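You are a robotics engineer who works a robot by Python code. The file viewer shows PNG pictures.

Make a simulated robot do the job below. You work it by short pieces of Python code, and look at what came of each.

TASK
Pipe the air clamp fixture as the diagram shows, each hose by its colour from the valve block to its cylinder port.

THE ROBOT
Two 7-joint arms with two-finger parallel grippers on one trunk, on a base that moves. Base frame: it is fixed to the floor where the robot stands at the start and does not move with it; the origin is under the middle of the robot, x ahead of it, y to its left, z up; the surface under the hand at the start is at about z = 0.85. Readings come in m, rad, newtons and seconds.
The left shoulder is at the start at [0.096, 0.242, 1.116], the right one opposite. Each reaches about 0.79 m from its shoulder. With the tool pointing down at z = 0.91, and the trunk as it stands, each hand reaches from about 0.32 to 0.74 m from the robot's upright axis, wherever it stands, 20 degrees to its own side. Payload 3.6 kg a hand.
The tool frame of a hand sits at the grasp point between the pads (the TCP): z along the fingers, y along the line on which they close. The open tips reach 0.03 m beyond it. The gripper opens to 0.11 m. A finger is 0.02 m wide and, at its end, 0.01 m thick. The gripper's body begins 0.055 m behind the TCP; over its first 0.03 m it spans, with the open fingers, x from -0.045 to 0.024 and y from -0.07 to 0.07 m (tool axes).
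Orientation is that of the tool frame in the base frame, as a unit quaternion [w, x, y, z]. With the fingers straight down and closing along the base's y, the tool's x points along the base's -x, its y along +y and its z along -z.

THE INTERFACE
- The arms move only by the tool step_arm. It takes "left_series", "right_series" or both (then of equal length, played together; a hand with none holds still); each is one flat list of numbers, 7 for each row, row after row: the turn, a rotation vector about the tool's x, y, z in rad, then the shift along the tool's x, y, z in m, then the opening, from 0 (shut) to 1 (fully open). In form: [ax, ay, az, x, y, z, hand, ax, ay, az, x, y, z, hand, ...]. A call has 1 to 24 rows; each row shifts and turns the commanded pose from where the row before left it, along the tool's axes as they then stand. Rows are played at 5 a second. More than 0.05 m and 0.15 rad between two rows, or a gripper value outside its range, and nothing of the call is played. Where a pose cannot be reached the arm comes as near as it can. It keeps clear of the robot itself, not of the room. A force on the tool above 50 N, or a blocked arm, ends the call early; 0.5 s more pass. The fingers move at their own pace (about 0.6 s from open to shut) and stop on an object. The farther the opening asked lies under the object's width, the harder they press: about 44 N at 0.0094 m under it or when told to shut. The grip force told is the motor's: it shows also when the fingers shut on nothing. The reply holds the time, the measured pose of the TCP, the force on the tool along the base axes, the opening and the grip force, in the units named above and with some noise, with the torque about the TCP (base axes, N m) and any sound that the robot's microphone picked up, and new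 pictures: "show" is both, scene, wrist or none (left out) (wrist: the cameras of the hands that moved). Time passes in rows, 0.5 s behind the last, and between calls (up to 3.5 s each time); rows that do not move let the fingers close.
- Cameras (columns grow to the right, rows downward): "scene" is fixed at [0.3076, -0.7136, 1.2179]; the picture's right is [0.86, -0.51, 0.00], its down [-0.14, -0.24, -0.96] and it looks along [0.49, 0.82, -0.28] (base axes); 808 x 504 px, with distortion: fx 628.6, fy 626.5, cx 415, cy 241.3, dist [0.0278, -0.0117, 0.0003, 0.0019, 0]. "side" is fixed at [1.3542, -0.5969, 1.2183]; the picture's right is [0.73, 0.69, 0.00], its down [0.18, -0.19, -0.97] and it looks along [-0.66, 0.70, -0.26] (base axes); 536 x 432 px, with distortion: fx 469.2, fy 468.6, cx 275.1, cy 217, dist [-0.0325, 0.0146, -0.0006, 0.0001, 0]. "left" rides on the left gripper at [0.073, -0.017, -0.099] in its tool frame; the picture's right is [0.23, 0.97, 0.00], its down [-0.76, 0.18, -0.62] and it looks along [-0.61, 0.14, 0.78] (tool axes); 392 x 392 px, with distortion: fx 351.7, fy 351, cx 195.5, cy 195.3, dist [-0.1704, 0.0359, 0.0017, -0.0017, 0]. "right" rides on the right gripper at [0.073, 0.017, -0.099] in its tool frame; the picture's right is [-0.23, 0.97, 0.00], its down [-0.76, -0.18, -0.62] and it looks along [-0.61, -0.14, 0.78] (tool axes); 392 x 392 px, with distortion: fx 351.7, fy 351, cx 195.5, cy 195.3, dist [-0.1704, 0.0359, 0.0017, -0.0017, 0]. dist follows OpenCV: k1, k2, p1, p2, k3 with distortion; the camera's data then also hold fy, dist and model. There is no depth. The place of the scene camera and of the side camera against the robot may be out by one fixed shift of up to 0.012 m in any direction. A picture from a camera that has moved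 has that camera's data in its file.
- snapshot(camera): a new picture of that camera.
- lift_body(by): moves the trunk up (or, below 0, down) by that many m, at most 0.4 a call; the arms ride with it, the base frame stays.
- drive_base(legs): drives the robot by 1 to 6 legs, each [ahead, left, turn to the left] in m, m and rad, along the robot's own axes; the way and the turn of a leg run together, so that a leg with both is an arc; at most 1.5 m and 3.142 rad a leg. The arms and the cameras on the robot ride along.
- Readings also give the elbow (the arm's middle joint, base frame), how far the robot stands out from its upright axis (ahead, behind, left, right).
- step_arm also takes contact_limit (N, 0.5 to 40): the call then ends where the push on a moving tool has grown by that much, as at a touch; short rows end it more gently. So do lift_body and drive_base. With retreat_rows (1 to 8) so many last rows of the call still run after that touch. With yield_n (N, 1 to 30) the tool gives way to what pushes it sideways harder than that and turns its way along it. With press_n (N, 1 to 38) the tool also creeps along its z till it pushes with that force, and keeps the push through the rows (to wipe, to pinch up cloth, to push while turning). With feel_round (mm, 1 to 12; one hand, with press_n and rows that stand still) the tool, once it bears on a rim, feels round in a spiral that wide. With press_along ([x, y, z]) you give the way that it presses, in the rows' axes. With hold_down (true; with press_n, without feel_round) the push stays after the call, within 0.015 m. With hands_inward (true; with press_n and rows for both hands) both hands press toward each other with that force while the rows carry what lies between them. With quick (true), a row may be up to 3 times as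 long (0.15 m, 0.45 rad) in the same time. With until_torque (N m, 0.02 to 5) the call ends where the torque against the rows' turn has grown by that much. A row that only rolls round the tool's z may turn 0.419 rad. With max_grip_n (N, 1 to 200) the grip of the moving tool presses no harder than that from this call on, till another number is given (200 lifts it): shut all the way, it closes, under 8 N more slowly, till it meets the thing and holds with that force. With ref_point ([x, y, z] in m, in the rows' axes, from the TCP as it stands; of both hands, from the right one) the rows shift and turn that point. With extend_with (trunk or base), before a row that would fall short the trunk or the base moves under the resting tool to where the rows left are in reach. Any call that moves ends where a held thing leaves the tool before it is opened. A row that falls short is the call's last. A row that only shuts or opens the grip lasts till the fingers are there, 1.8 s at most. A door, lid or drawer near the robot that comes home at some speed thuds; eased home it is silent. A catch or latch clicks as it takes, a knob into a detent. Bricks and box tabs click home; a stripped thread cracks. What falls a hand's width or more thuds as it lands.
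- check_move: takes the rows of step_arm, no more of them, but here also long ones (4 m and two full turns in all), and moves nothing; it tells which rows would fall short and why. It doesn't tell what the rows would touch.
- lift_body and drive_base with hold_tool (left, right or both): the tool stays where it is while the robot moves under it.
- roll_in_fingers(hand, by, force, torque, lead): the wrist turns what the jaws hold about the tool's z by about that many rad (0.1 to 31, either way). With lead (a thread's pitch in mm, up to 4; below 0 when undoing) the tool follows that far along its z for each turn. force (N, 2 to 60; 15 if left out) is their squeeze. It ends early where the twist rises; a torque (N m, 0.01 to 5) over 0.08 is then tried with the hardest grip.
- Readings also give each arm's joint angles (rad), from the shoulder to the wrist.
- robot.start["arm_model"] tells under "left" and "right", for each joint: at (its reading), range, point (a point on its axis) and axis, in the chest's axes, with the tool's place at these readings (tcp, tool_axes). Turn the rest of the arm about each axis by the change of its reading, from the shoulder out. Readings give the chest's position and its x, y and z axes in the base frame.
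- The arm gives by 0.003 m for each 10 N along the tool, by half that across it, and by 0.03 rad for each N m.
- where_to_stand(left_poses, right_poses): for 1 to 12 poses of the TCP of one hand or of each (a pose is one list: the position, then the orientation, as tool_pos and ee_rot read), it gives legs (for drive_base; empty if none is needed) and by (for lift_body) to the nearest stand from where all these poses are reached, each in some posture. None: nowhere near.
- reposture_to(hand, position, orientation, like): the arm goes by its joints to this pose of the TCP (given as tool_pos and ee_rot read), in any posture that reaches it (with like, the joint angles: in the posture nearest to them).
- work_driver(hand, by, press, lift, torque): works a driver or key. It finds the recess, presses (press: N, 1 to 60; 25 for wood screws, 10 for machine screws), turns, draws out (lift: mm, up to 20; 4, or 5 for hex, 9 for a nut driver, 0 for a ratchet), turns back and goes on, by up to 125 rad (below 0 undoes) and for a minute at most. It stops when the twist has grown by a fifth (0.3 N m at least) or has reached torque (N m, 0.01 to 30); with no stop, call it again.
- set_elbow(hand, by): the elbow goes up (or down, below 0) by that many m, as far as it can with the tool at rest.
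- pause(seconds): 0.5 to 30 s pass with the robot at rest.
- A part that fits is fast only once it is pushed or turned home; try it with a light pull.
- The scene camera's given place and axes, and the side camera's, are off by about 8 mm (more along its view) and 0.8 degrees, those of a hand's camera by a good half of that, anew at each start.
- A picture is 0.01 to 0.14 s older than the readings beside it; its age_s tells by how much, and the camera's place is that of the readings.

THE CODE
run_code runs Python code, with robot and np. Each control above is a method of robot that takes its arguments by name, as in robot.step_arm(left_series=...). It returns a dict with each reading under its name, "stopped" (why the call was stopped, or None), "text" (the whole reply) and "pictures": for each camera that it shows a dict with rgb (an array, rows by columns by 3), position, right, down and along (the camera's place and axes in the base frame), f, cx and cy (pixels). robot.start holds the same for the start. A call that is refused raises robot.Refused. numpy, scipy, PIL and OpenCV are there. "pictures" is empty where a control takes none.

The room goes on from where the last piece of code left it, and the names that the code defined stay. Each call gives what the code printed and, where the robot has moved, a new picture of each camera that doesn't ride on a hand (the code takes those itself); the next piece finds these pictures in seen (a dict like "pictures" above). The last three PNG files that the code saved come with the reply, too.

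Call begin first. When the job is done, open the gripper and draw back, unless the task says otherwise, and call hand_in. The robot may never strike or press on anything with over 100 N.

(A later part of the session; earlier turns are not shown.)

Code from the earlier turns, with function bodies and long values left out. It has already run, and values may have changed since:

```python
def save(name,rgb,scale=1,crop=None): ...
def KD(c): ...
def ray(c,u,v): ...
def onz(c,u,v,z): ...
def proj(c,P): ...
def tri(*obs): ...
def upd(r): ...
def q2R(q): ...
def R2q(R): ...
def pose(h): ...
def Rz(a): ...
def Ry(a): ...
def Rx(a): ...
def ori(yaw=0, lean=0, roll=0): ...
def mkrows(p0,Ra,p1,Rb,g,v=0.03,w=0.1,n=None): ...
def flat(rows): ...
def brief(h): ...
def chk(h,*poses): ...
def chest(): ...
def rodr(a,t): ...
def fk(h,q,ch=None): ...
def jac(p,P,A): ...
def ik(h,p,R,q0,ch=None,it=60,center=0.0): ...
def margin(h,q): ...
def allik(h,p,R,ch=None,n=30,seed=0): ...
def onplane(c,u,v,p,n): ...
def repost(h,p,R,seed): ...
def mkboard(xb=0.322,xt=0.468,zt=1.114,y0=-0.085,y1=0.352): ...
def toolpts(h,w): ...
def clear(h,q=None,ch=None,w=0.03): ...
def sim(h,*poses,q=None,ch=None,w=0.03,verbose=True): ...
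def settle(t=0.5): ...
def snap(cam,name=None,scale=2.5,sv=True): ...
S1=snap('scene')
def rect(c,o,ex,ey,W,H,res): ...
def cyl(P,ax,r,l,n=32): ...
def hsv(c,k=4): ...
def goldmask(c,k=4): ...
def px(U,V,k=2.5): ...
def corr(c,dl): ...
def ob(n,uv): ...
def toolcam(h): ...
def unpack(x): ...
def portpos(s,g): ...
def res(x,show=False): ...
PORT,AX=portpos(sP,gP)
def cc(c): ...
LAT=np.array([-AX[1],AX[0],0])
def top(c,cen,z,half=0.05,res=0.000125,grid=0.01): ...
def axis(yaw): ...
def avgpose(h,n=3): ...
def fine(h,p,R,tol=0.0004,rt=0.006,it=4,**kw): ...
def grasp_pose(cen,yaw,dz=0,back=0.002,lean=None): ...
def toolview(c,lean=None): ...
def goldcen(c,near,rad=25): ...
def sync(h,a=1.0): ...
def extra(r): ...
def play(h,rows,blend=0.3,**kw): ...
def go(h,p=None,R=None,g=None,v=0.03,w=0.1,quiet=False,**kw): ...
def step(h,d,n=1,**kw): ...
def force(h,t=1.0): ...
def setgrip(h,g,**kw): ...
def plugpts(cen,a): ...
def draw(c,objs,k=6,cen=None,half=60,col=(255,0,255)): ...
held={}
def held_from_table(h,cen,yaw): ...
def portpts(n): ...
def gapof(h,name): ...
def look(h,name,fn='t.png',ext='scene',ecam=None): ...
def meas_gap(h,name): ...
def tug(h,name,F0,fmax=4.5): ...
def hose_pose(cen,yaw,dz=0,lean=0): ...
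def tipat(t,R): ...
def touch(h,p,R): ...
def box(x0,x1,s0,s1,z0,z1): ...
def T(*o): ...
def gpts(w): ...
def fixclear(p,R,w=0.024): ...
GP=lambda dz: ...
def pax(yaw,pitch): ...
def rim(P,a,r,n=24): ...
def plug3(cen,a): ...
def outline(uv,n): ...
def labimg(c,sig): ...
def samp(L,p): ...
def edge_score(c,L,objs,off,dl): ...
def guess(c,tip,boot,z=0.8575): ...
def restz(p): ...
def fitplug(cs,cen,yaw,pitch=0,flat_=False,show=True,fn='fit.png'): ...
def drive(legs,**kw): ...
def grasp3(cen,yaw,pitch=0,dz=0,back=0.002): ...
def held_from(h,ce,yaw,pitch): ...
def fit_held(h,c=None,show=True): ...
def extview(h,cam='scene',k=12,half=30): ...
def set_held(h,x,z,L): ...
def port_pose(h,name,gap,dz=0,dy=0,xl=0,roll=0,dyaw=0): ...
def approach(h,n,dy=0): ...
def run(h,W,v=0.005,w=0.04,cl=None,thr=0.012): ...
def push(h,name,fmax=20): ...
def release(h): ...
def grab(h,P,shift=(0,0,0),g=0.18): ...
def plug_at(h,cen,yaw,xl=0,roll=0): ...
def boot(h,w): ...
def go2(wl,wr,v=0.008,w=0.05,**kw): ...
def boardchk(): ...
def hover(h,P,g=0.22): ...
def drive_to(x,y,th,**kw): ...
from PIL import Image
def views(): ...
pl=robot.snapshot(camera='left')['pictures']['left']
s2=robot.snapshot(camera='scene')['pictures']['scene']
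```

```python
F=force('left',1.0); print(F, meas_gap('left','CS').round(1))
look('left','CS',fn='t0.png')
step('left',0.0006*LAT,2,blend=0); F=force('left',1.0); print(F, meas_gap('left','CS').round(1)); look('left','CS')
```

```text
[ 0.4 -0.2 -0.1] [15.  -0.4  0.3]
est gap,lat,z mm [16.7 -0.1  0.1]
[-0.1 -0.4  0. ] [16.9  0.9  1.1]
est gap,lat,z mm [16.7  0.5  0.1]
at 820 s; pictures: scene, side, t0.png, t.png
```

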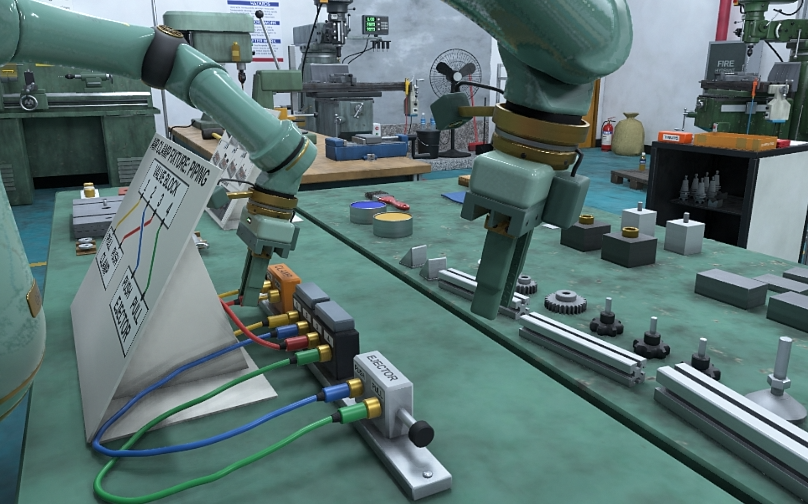

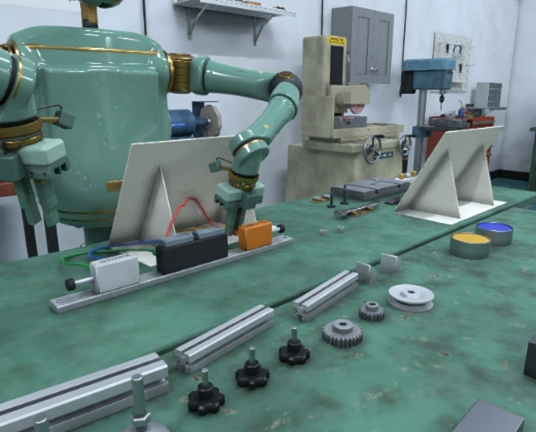

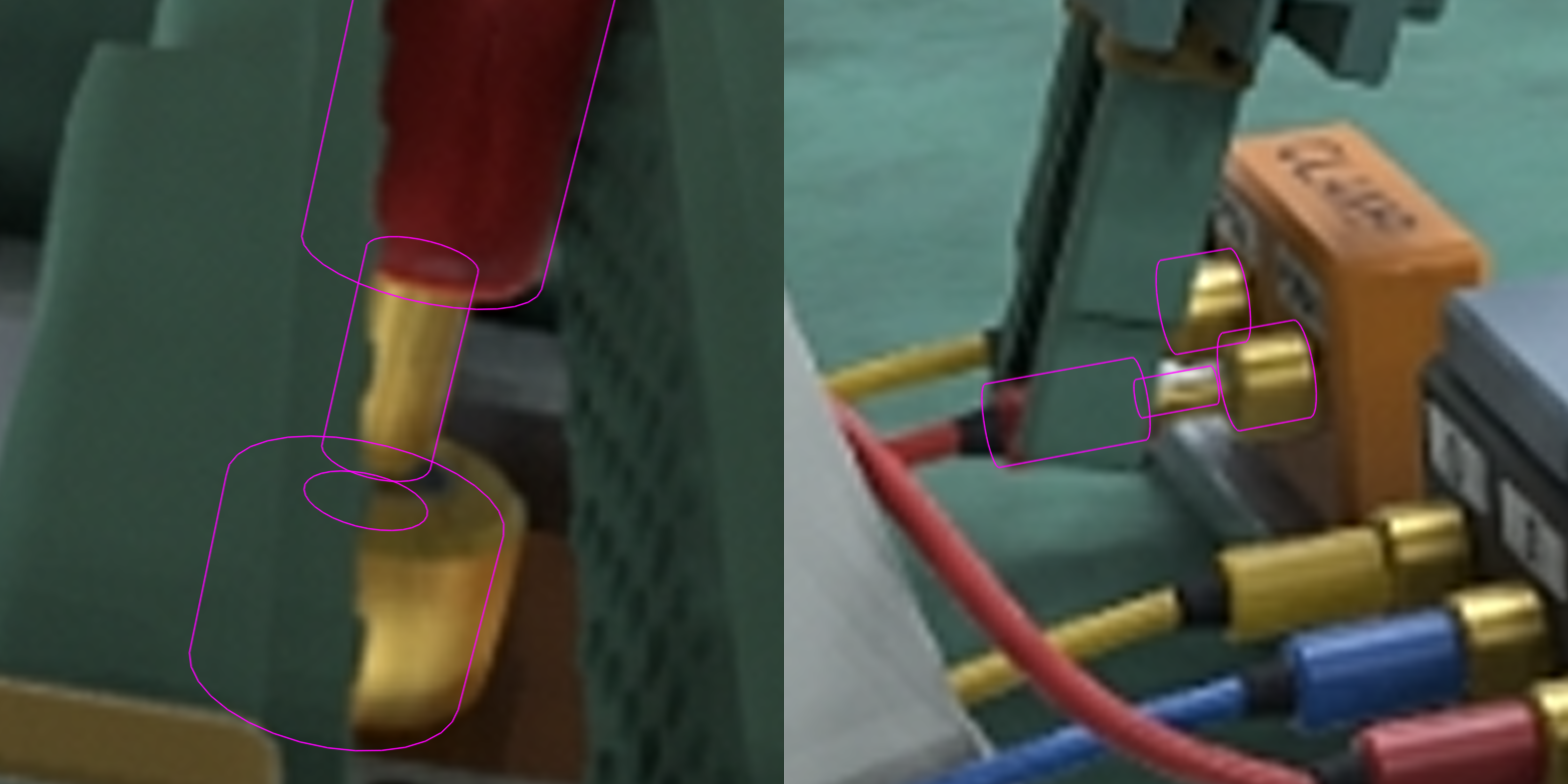

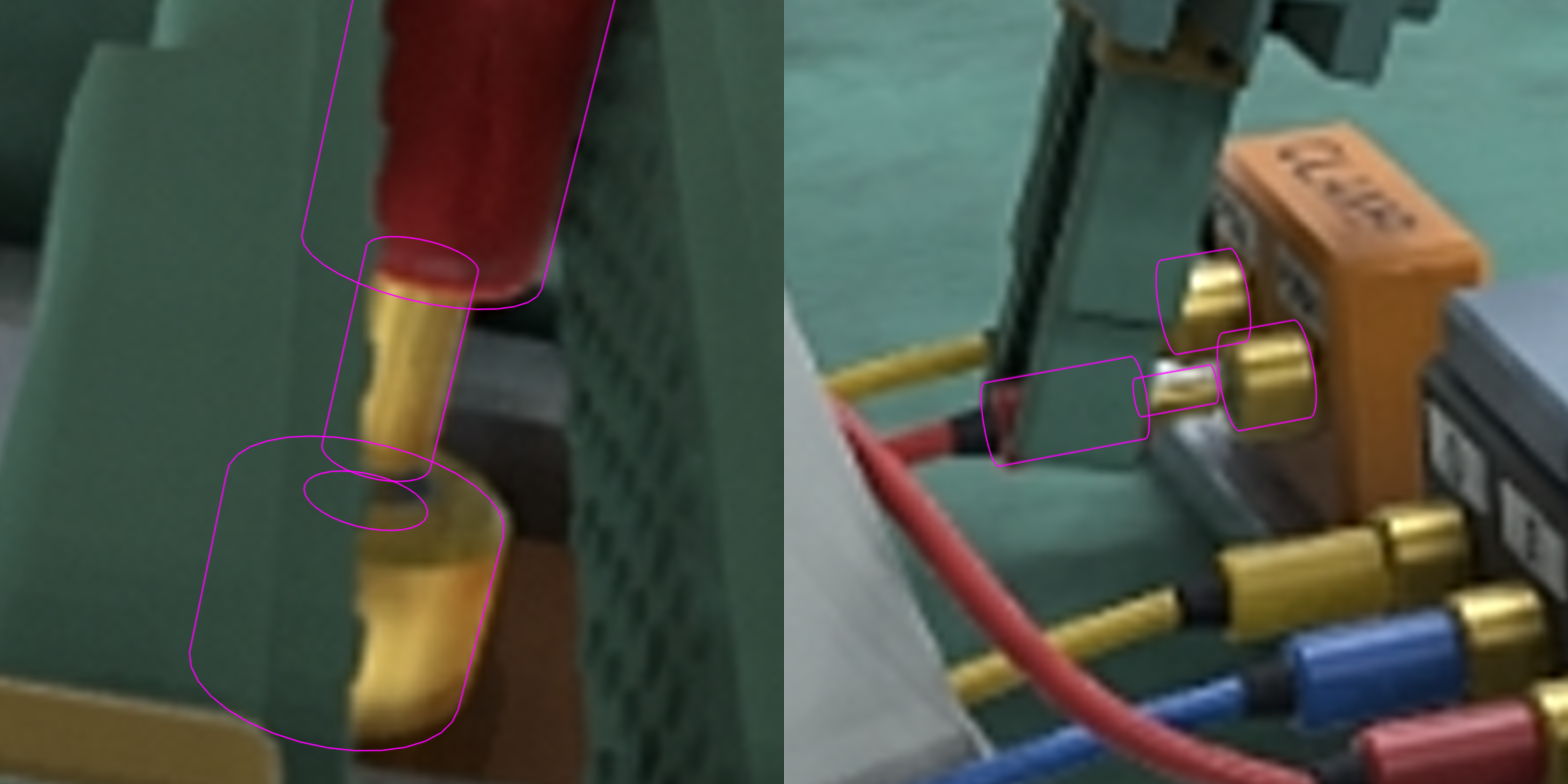

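```python
F0,sn=push('left','CS')
print(F0,sn)
if sn:
    tug('left','CS',F0)
look('left','CS')
boardchk()
```

```text
0 [13.9  0.3  0.1] [ 0.6 -0.4 -0.2] 
1 [14.4  0.9  1.3] [ 0.5  0.6 -0.2] 
2 [12.8  0.8  0.2] [-1.4 -0.5  2. ] 
3 [12.7  0.8  0.1] [-2.7 -0.2 -1.1] 
4 [11.2  0.8  0.2] [-3.5 -1.3  0.4] 
5 [11.3  0.5  1.1] [-6.9  0.6  0.6] 
6 [ 7.1 -0.2  0.1] [-6.1  0.8 -0.8] 
7 [ 7.1 -0.2 -0.6] [-8.7  1.5  0.3] 
8 [6.2 0.4 0.4] [-12.6   0.9   3. ] 
9 [ 5.7 -0.3 -0.1] [-14.4   0.4   0.2] 
MSG heard: snap
10 [1.6 1.8 1.4] [-11.3  -1.2   2.7] snap
11 [-0.   1.1 -0.4] [-15.4  -0.3   2.6] 
[ 0.4  0.  -0.5] True
tug [-0.   1.1 -0.4] [-15.8  -0.6   3.2]
tug [-0.   1.  -0.4] [-10.   -1.   -1.7]
tug [-0.   1.1 -0.4] [-1.7 -3.4 -6.1]
tug [ 0.   1.1 -0.5] [ 1.9 -3.3 -3.2]
tug [0.9 0.3 0.9] [ 5.7 -0.3 -0.2]
relaxed [0.9 0.2 0.9] [2.3 0.7 0.9]
est gap,lat,z mm [1.  0.3 0.8]
board shift px [(-13, 3, 0.64), (-6, 0, 0.44), (-9, 3, 0.96)]
at 842 s; pictures: scene, side, t.png
```

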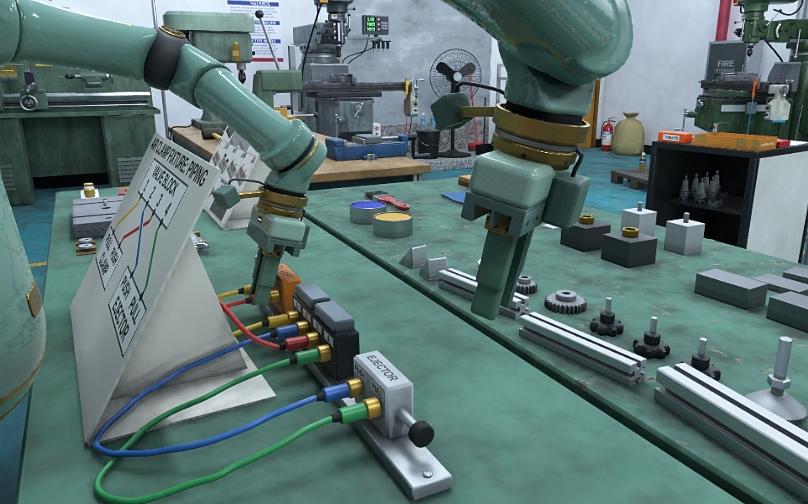

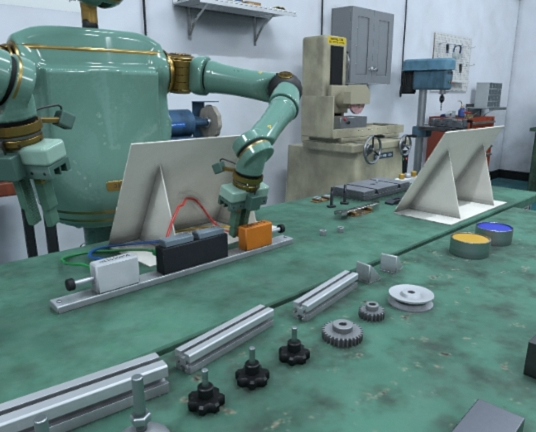

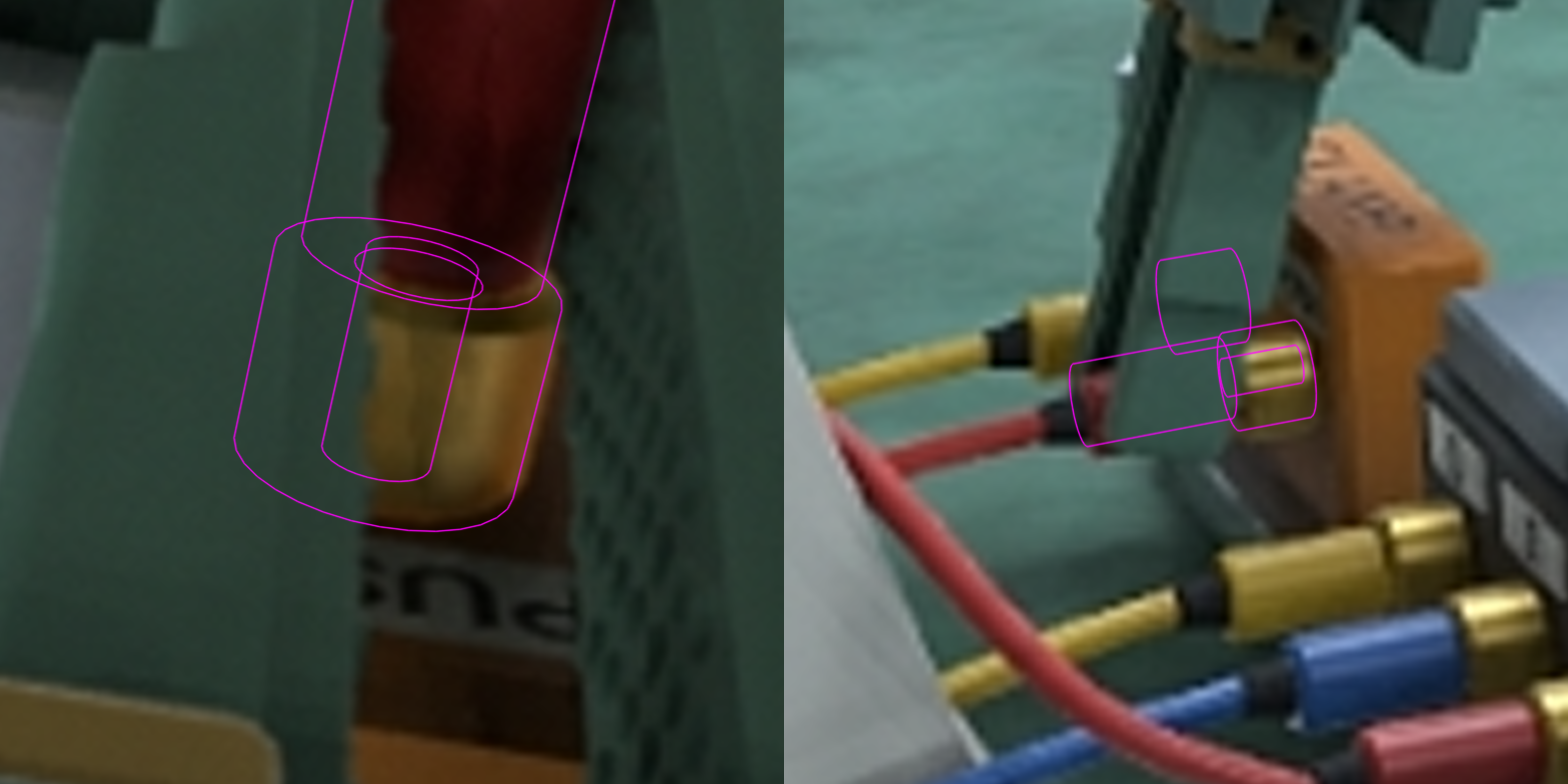

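```python
release('left'); boardchk()
snap('left','l')
upd(robot.pause(seconds=10)); boardchk()
views()
```

```text
grip left 0.0223 0.0
[0.5983 0.1324 0.9807] [0.7, -0.2, -0.4] clear [0.065 0.088 0.096] margin 0.43
[0.6422 0.1326 1.0054] [1.4, 0.2, -0.3] clear [0.102 0.106 0.106] margin 0.44
board shift px [(-13, 3, 0.64), (-6, 0, 0.44), (-9, 3, 0.96)]
board shift px [(-13, 3, 0.64), (-6, 0, 0.44), (-9, 3, 0.96)]
at 859 s; pictures: scene, side, l.png, v.png
```

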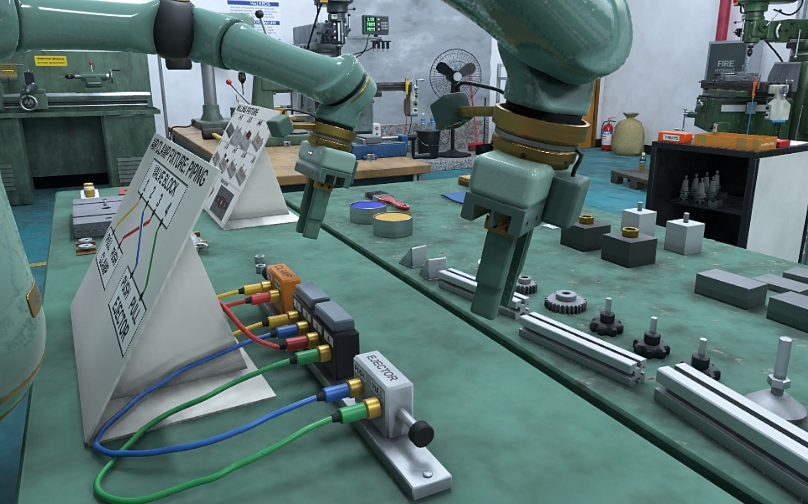

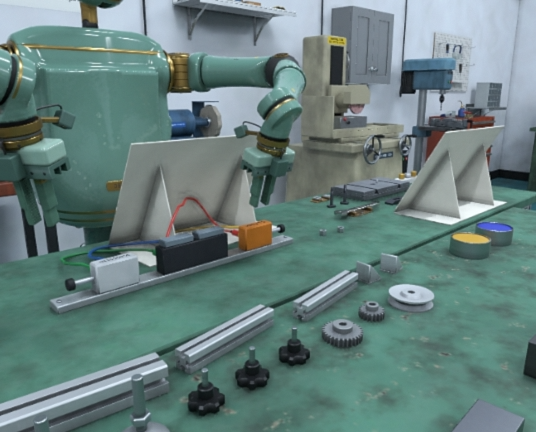

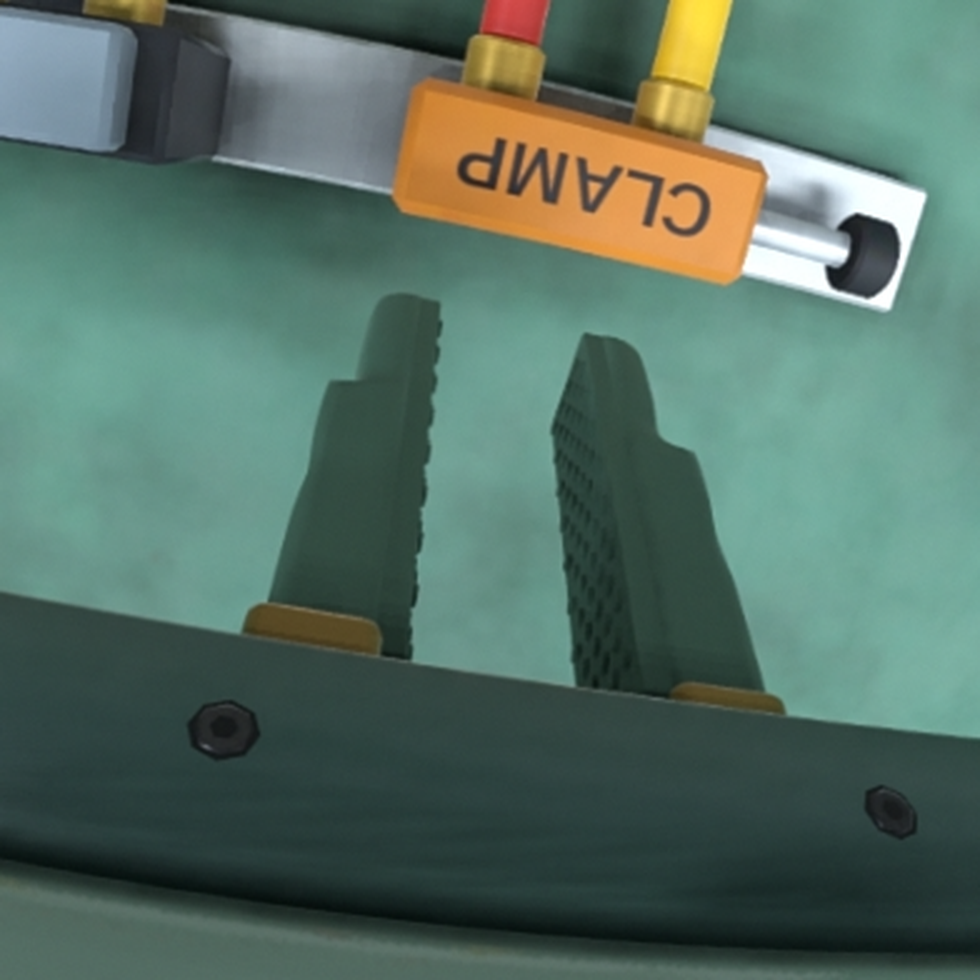

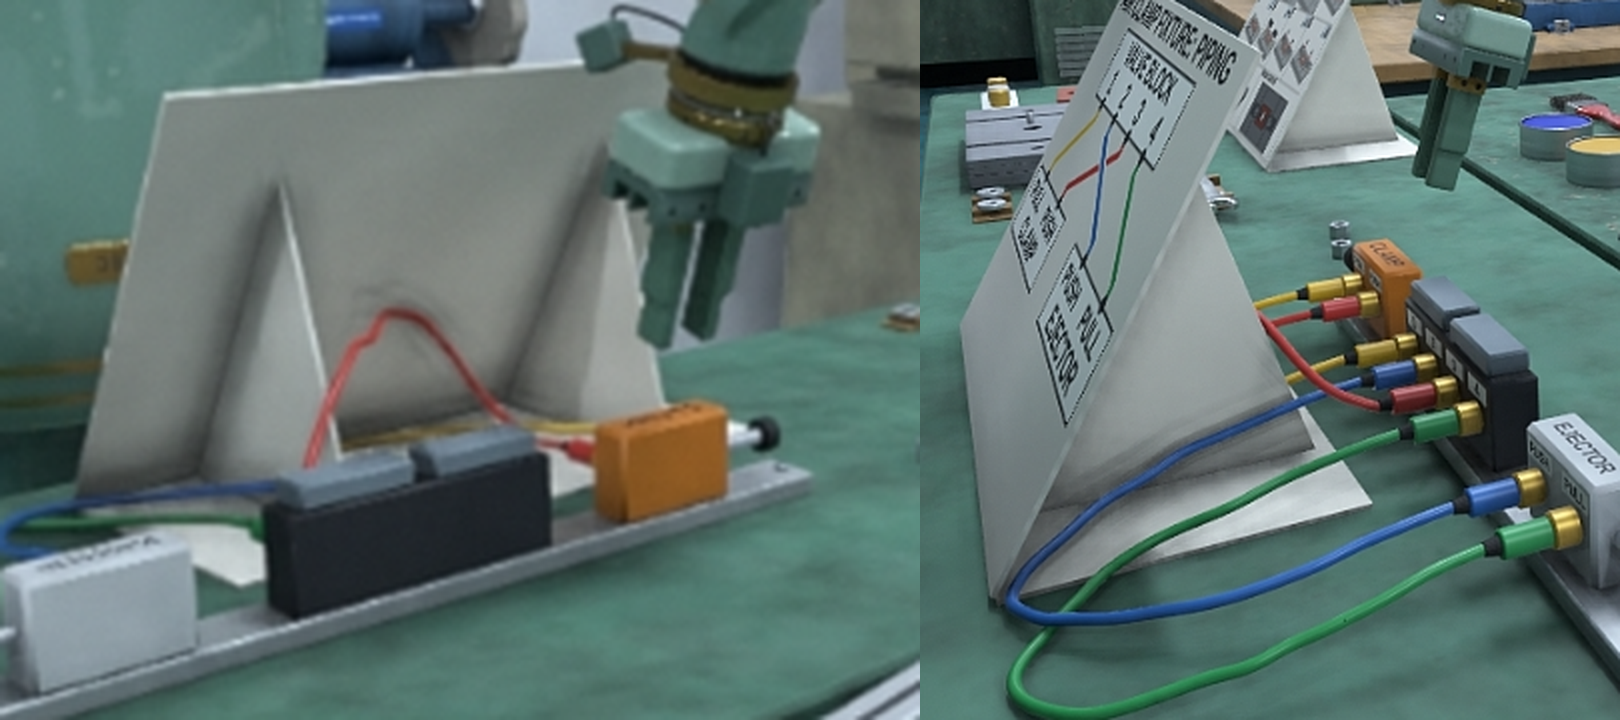

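```python
PL=[(np.array([0.62,0.12,1.10]),ori(10,17))]
sim('left',*PL)
run('left',PL,v=0.015); setgrip('left',1.0); snap('left','l')
PL2=[(np.array([0.64,0.34,1.12]),ori(45,10))]
sim('left',*PL2)
run('left',PL2,v=0.02)
sim('right',(np.array([0.60,-0.36,1.13]),ori(-60,12)))
run('right',[(np.array([0.60,-0.36,1.13]),ori(-60,12))],v=0.02); setgrip('right',1.0)
upd(robot.pause(seconds=5)); boardchk()
s=snap('scene')
Image.fromarray(s['rgb'][240:450,200:450]).resize((1500,1260),Image.LANCZOS).save('b.png')
a=np.hstack([S1['rgb'][90:504,0:560],s['rgb'][90:504,0:560]]); Image.fromarray(a).resize((1680,621),Image.LANCZOS).save('c.png')
print(onz(s,85,445,0.86) if onz.__code__.co_argcount==4 else onz(s,(85,445),0.86))
```

```text
sim [0.62 0.12 1.1 ] err 0.0000 margin 0.24 clear [0.104 0.117 0.117] q [ 1.91  0.62 -1.92  1.58  2.62 -1.8   1.72] elb [0.503 0.357 1.331]
[0.6186 0.1196 1.0971] [-0.9, 0.2, 0.3] clear [0.121 0.163 0.157] margin 0.25
grip left 0.1101 0.1
  sim [0.64 0.34 1.12] err 0.0000 margin 0.26 clear [0.121 0.161 0.159] q [ 2.08  1.13 -2.04  1.59  2.51 -1.87  1.9 ] elb [0.401 0.484 1.324]
[0.6385 0.3391 1.119 ] [-0.5, 0.1, -0.2] clear [0.124 0.17  0.192] margin 0.35
  sim [ 0.6  -0.36  1.13] err 0.0000 margin 0.60 clear [0.234 0.305 0.333] q [ 2.01  0.87 -1.97  1.5  -1.69  1.8  -2.23] elb [ 0.348 -0.493  1.338]
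[ 0.5988 -0.3591  1.1307] [-0.1, -0.5, -0.3] clear [0.271 0.348 0.338] margin 0.6
grip right 0.1094 0.1
board shift px [(-13, 3, 0.68), (-6, 0, 0.45), (-9, 3, 0.98)]
[ 0.3079 -0.0929  0.86  ]
at 873 s; pictures: scene, side, l.png, b.png, c.png
```

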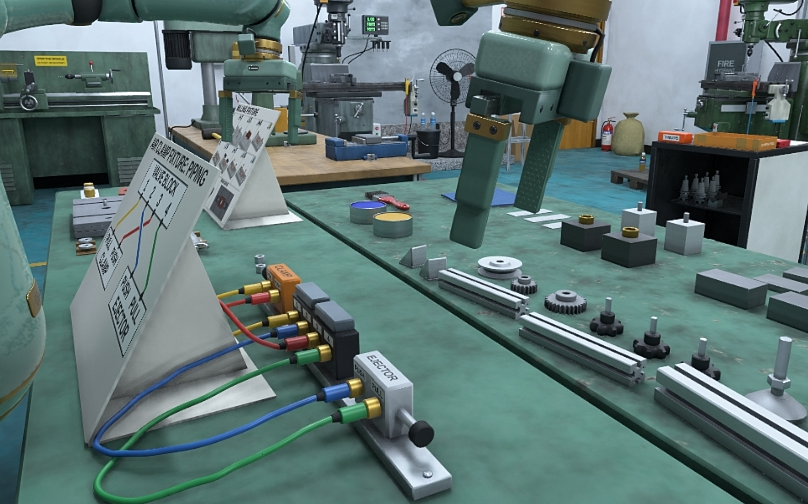

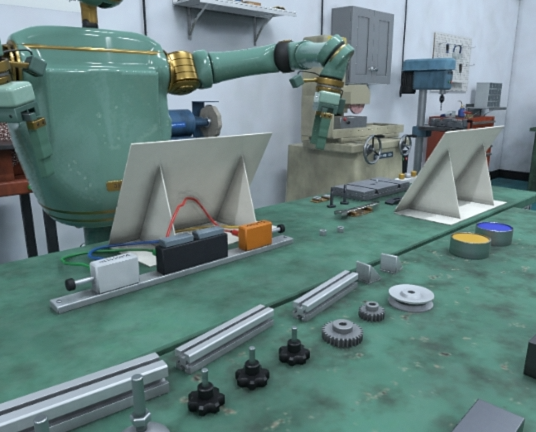

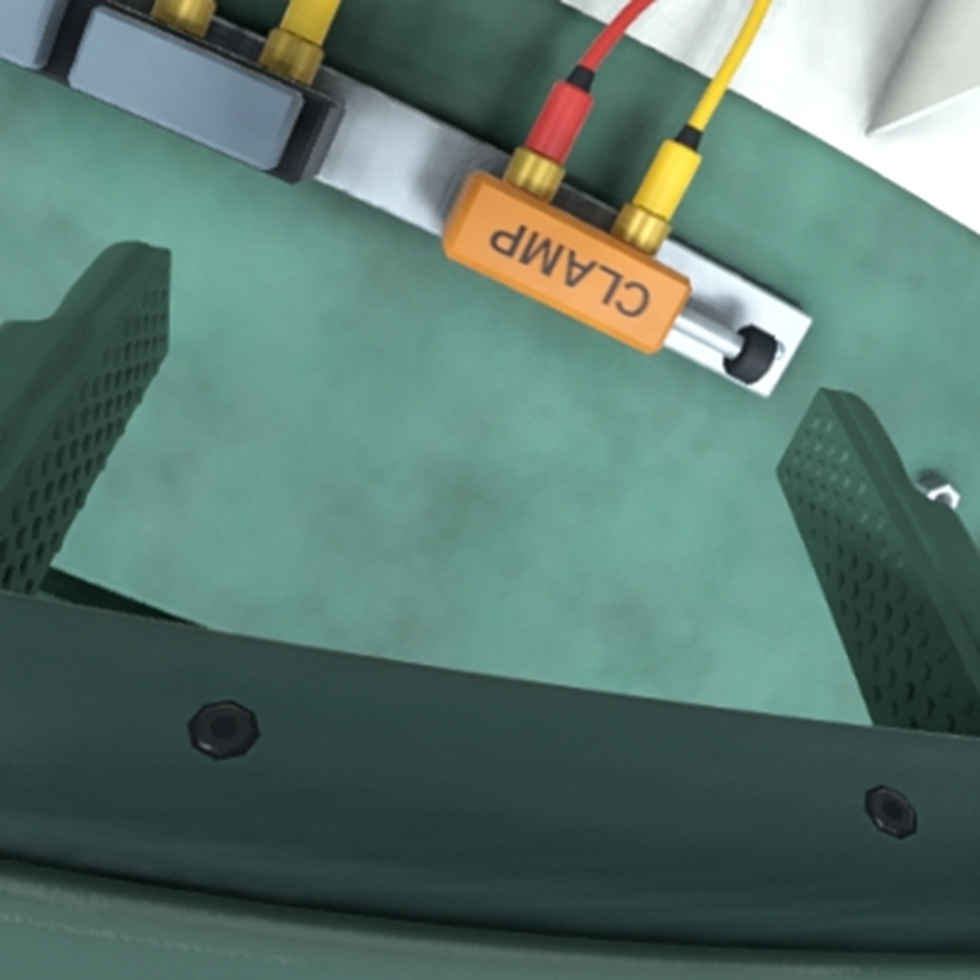

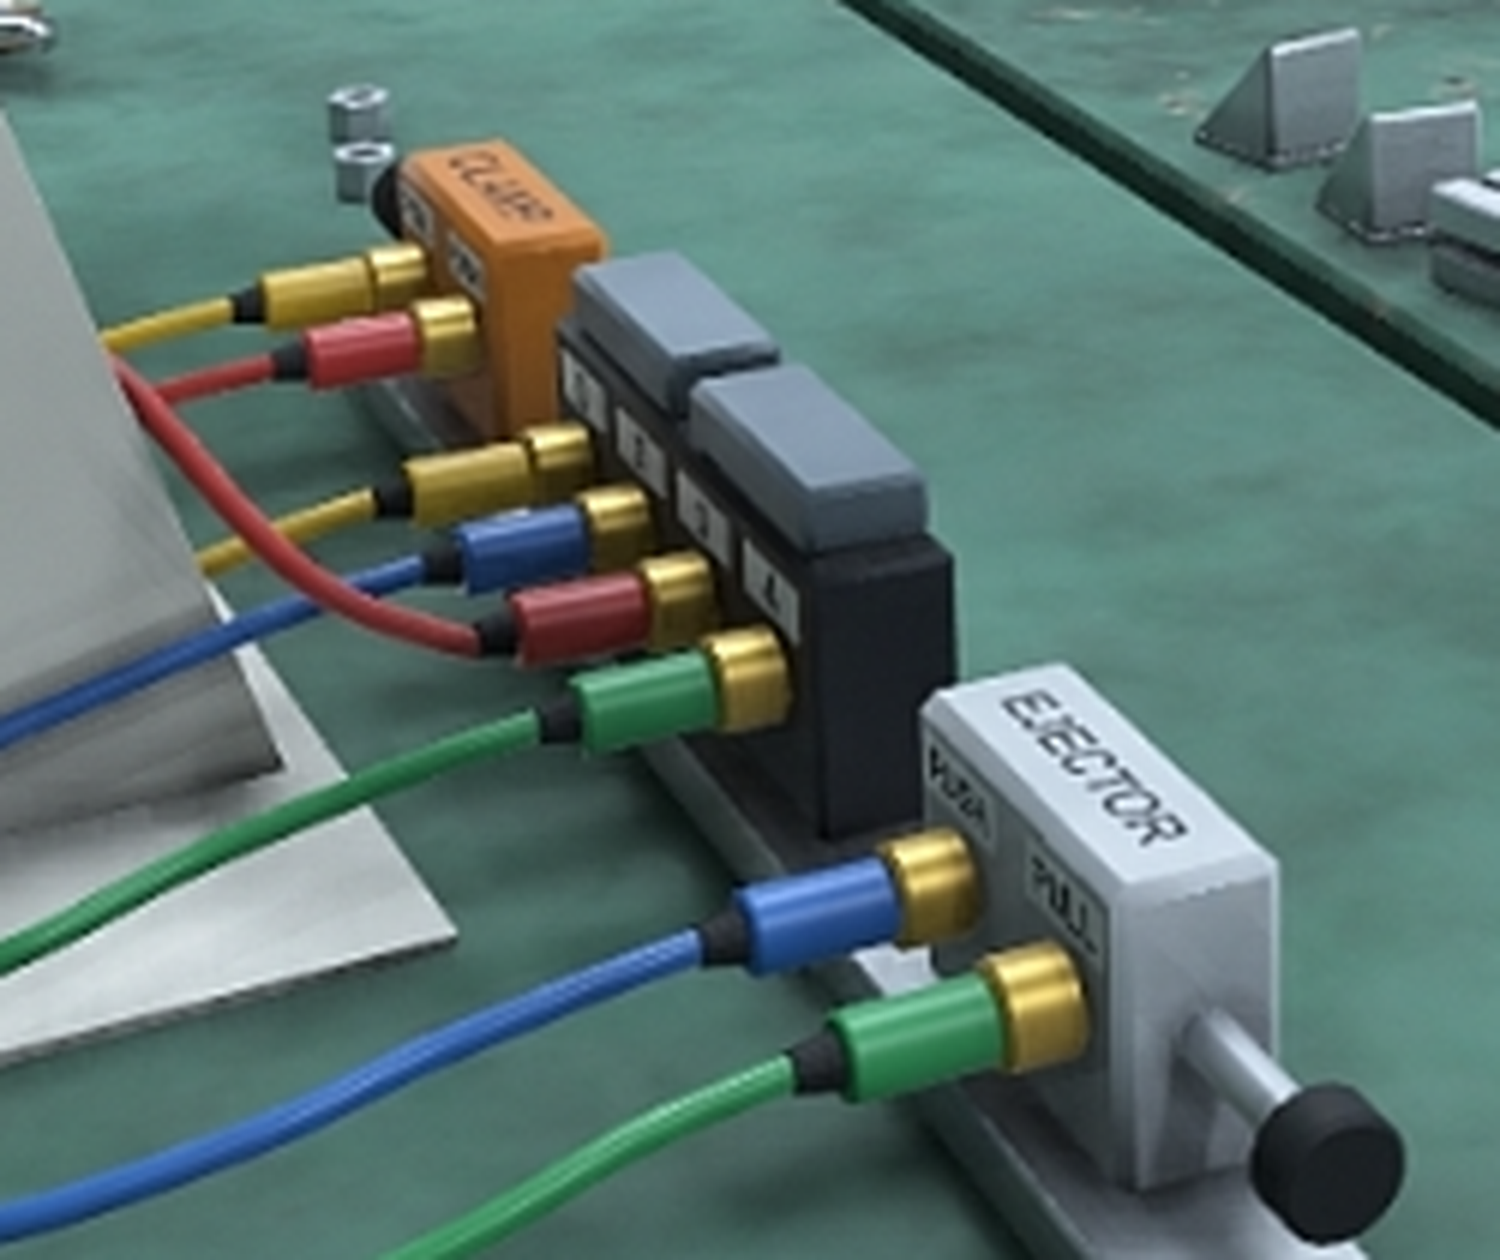

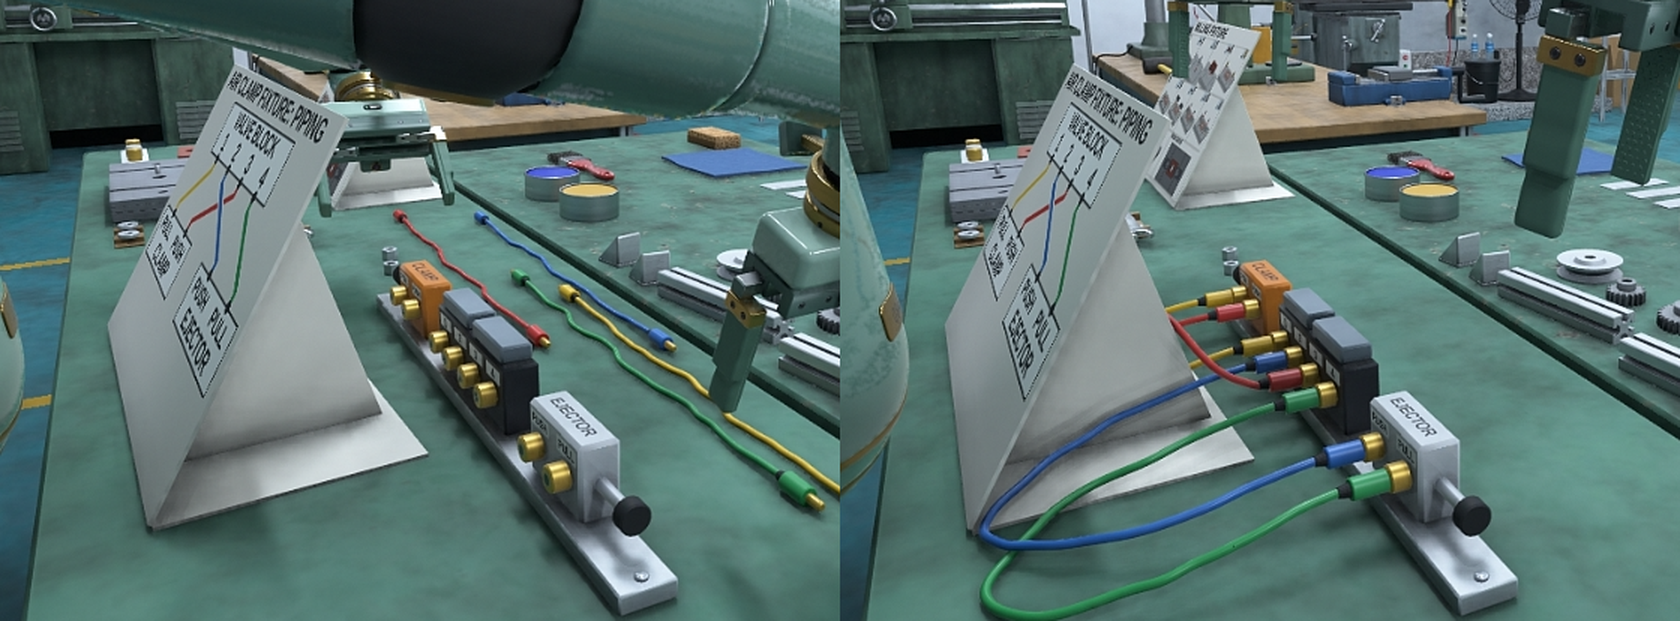

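Request:
hand_in()

```text
Handed in.
```

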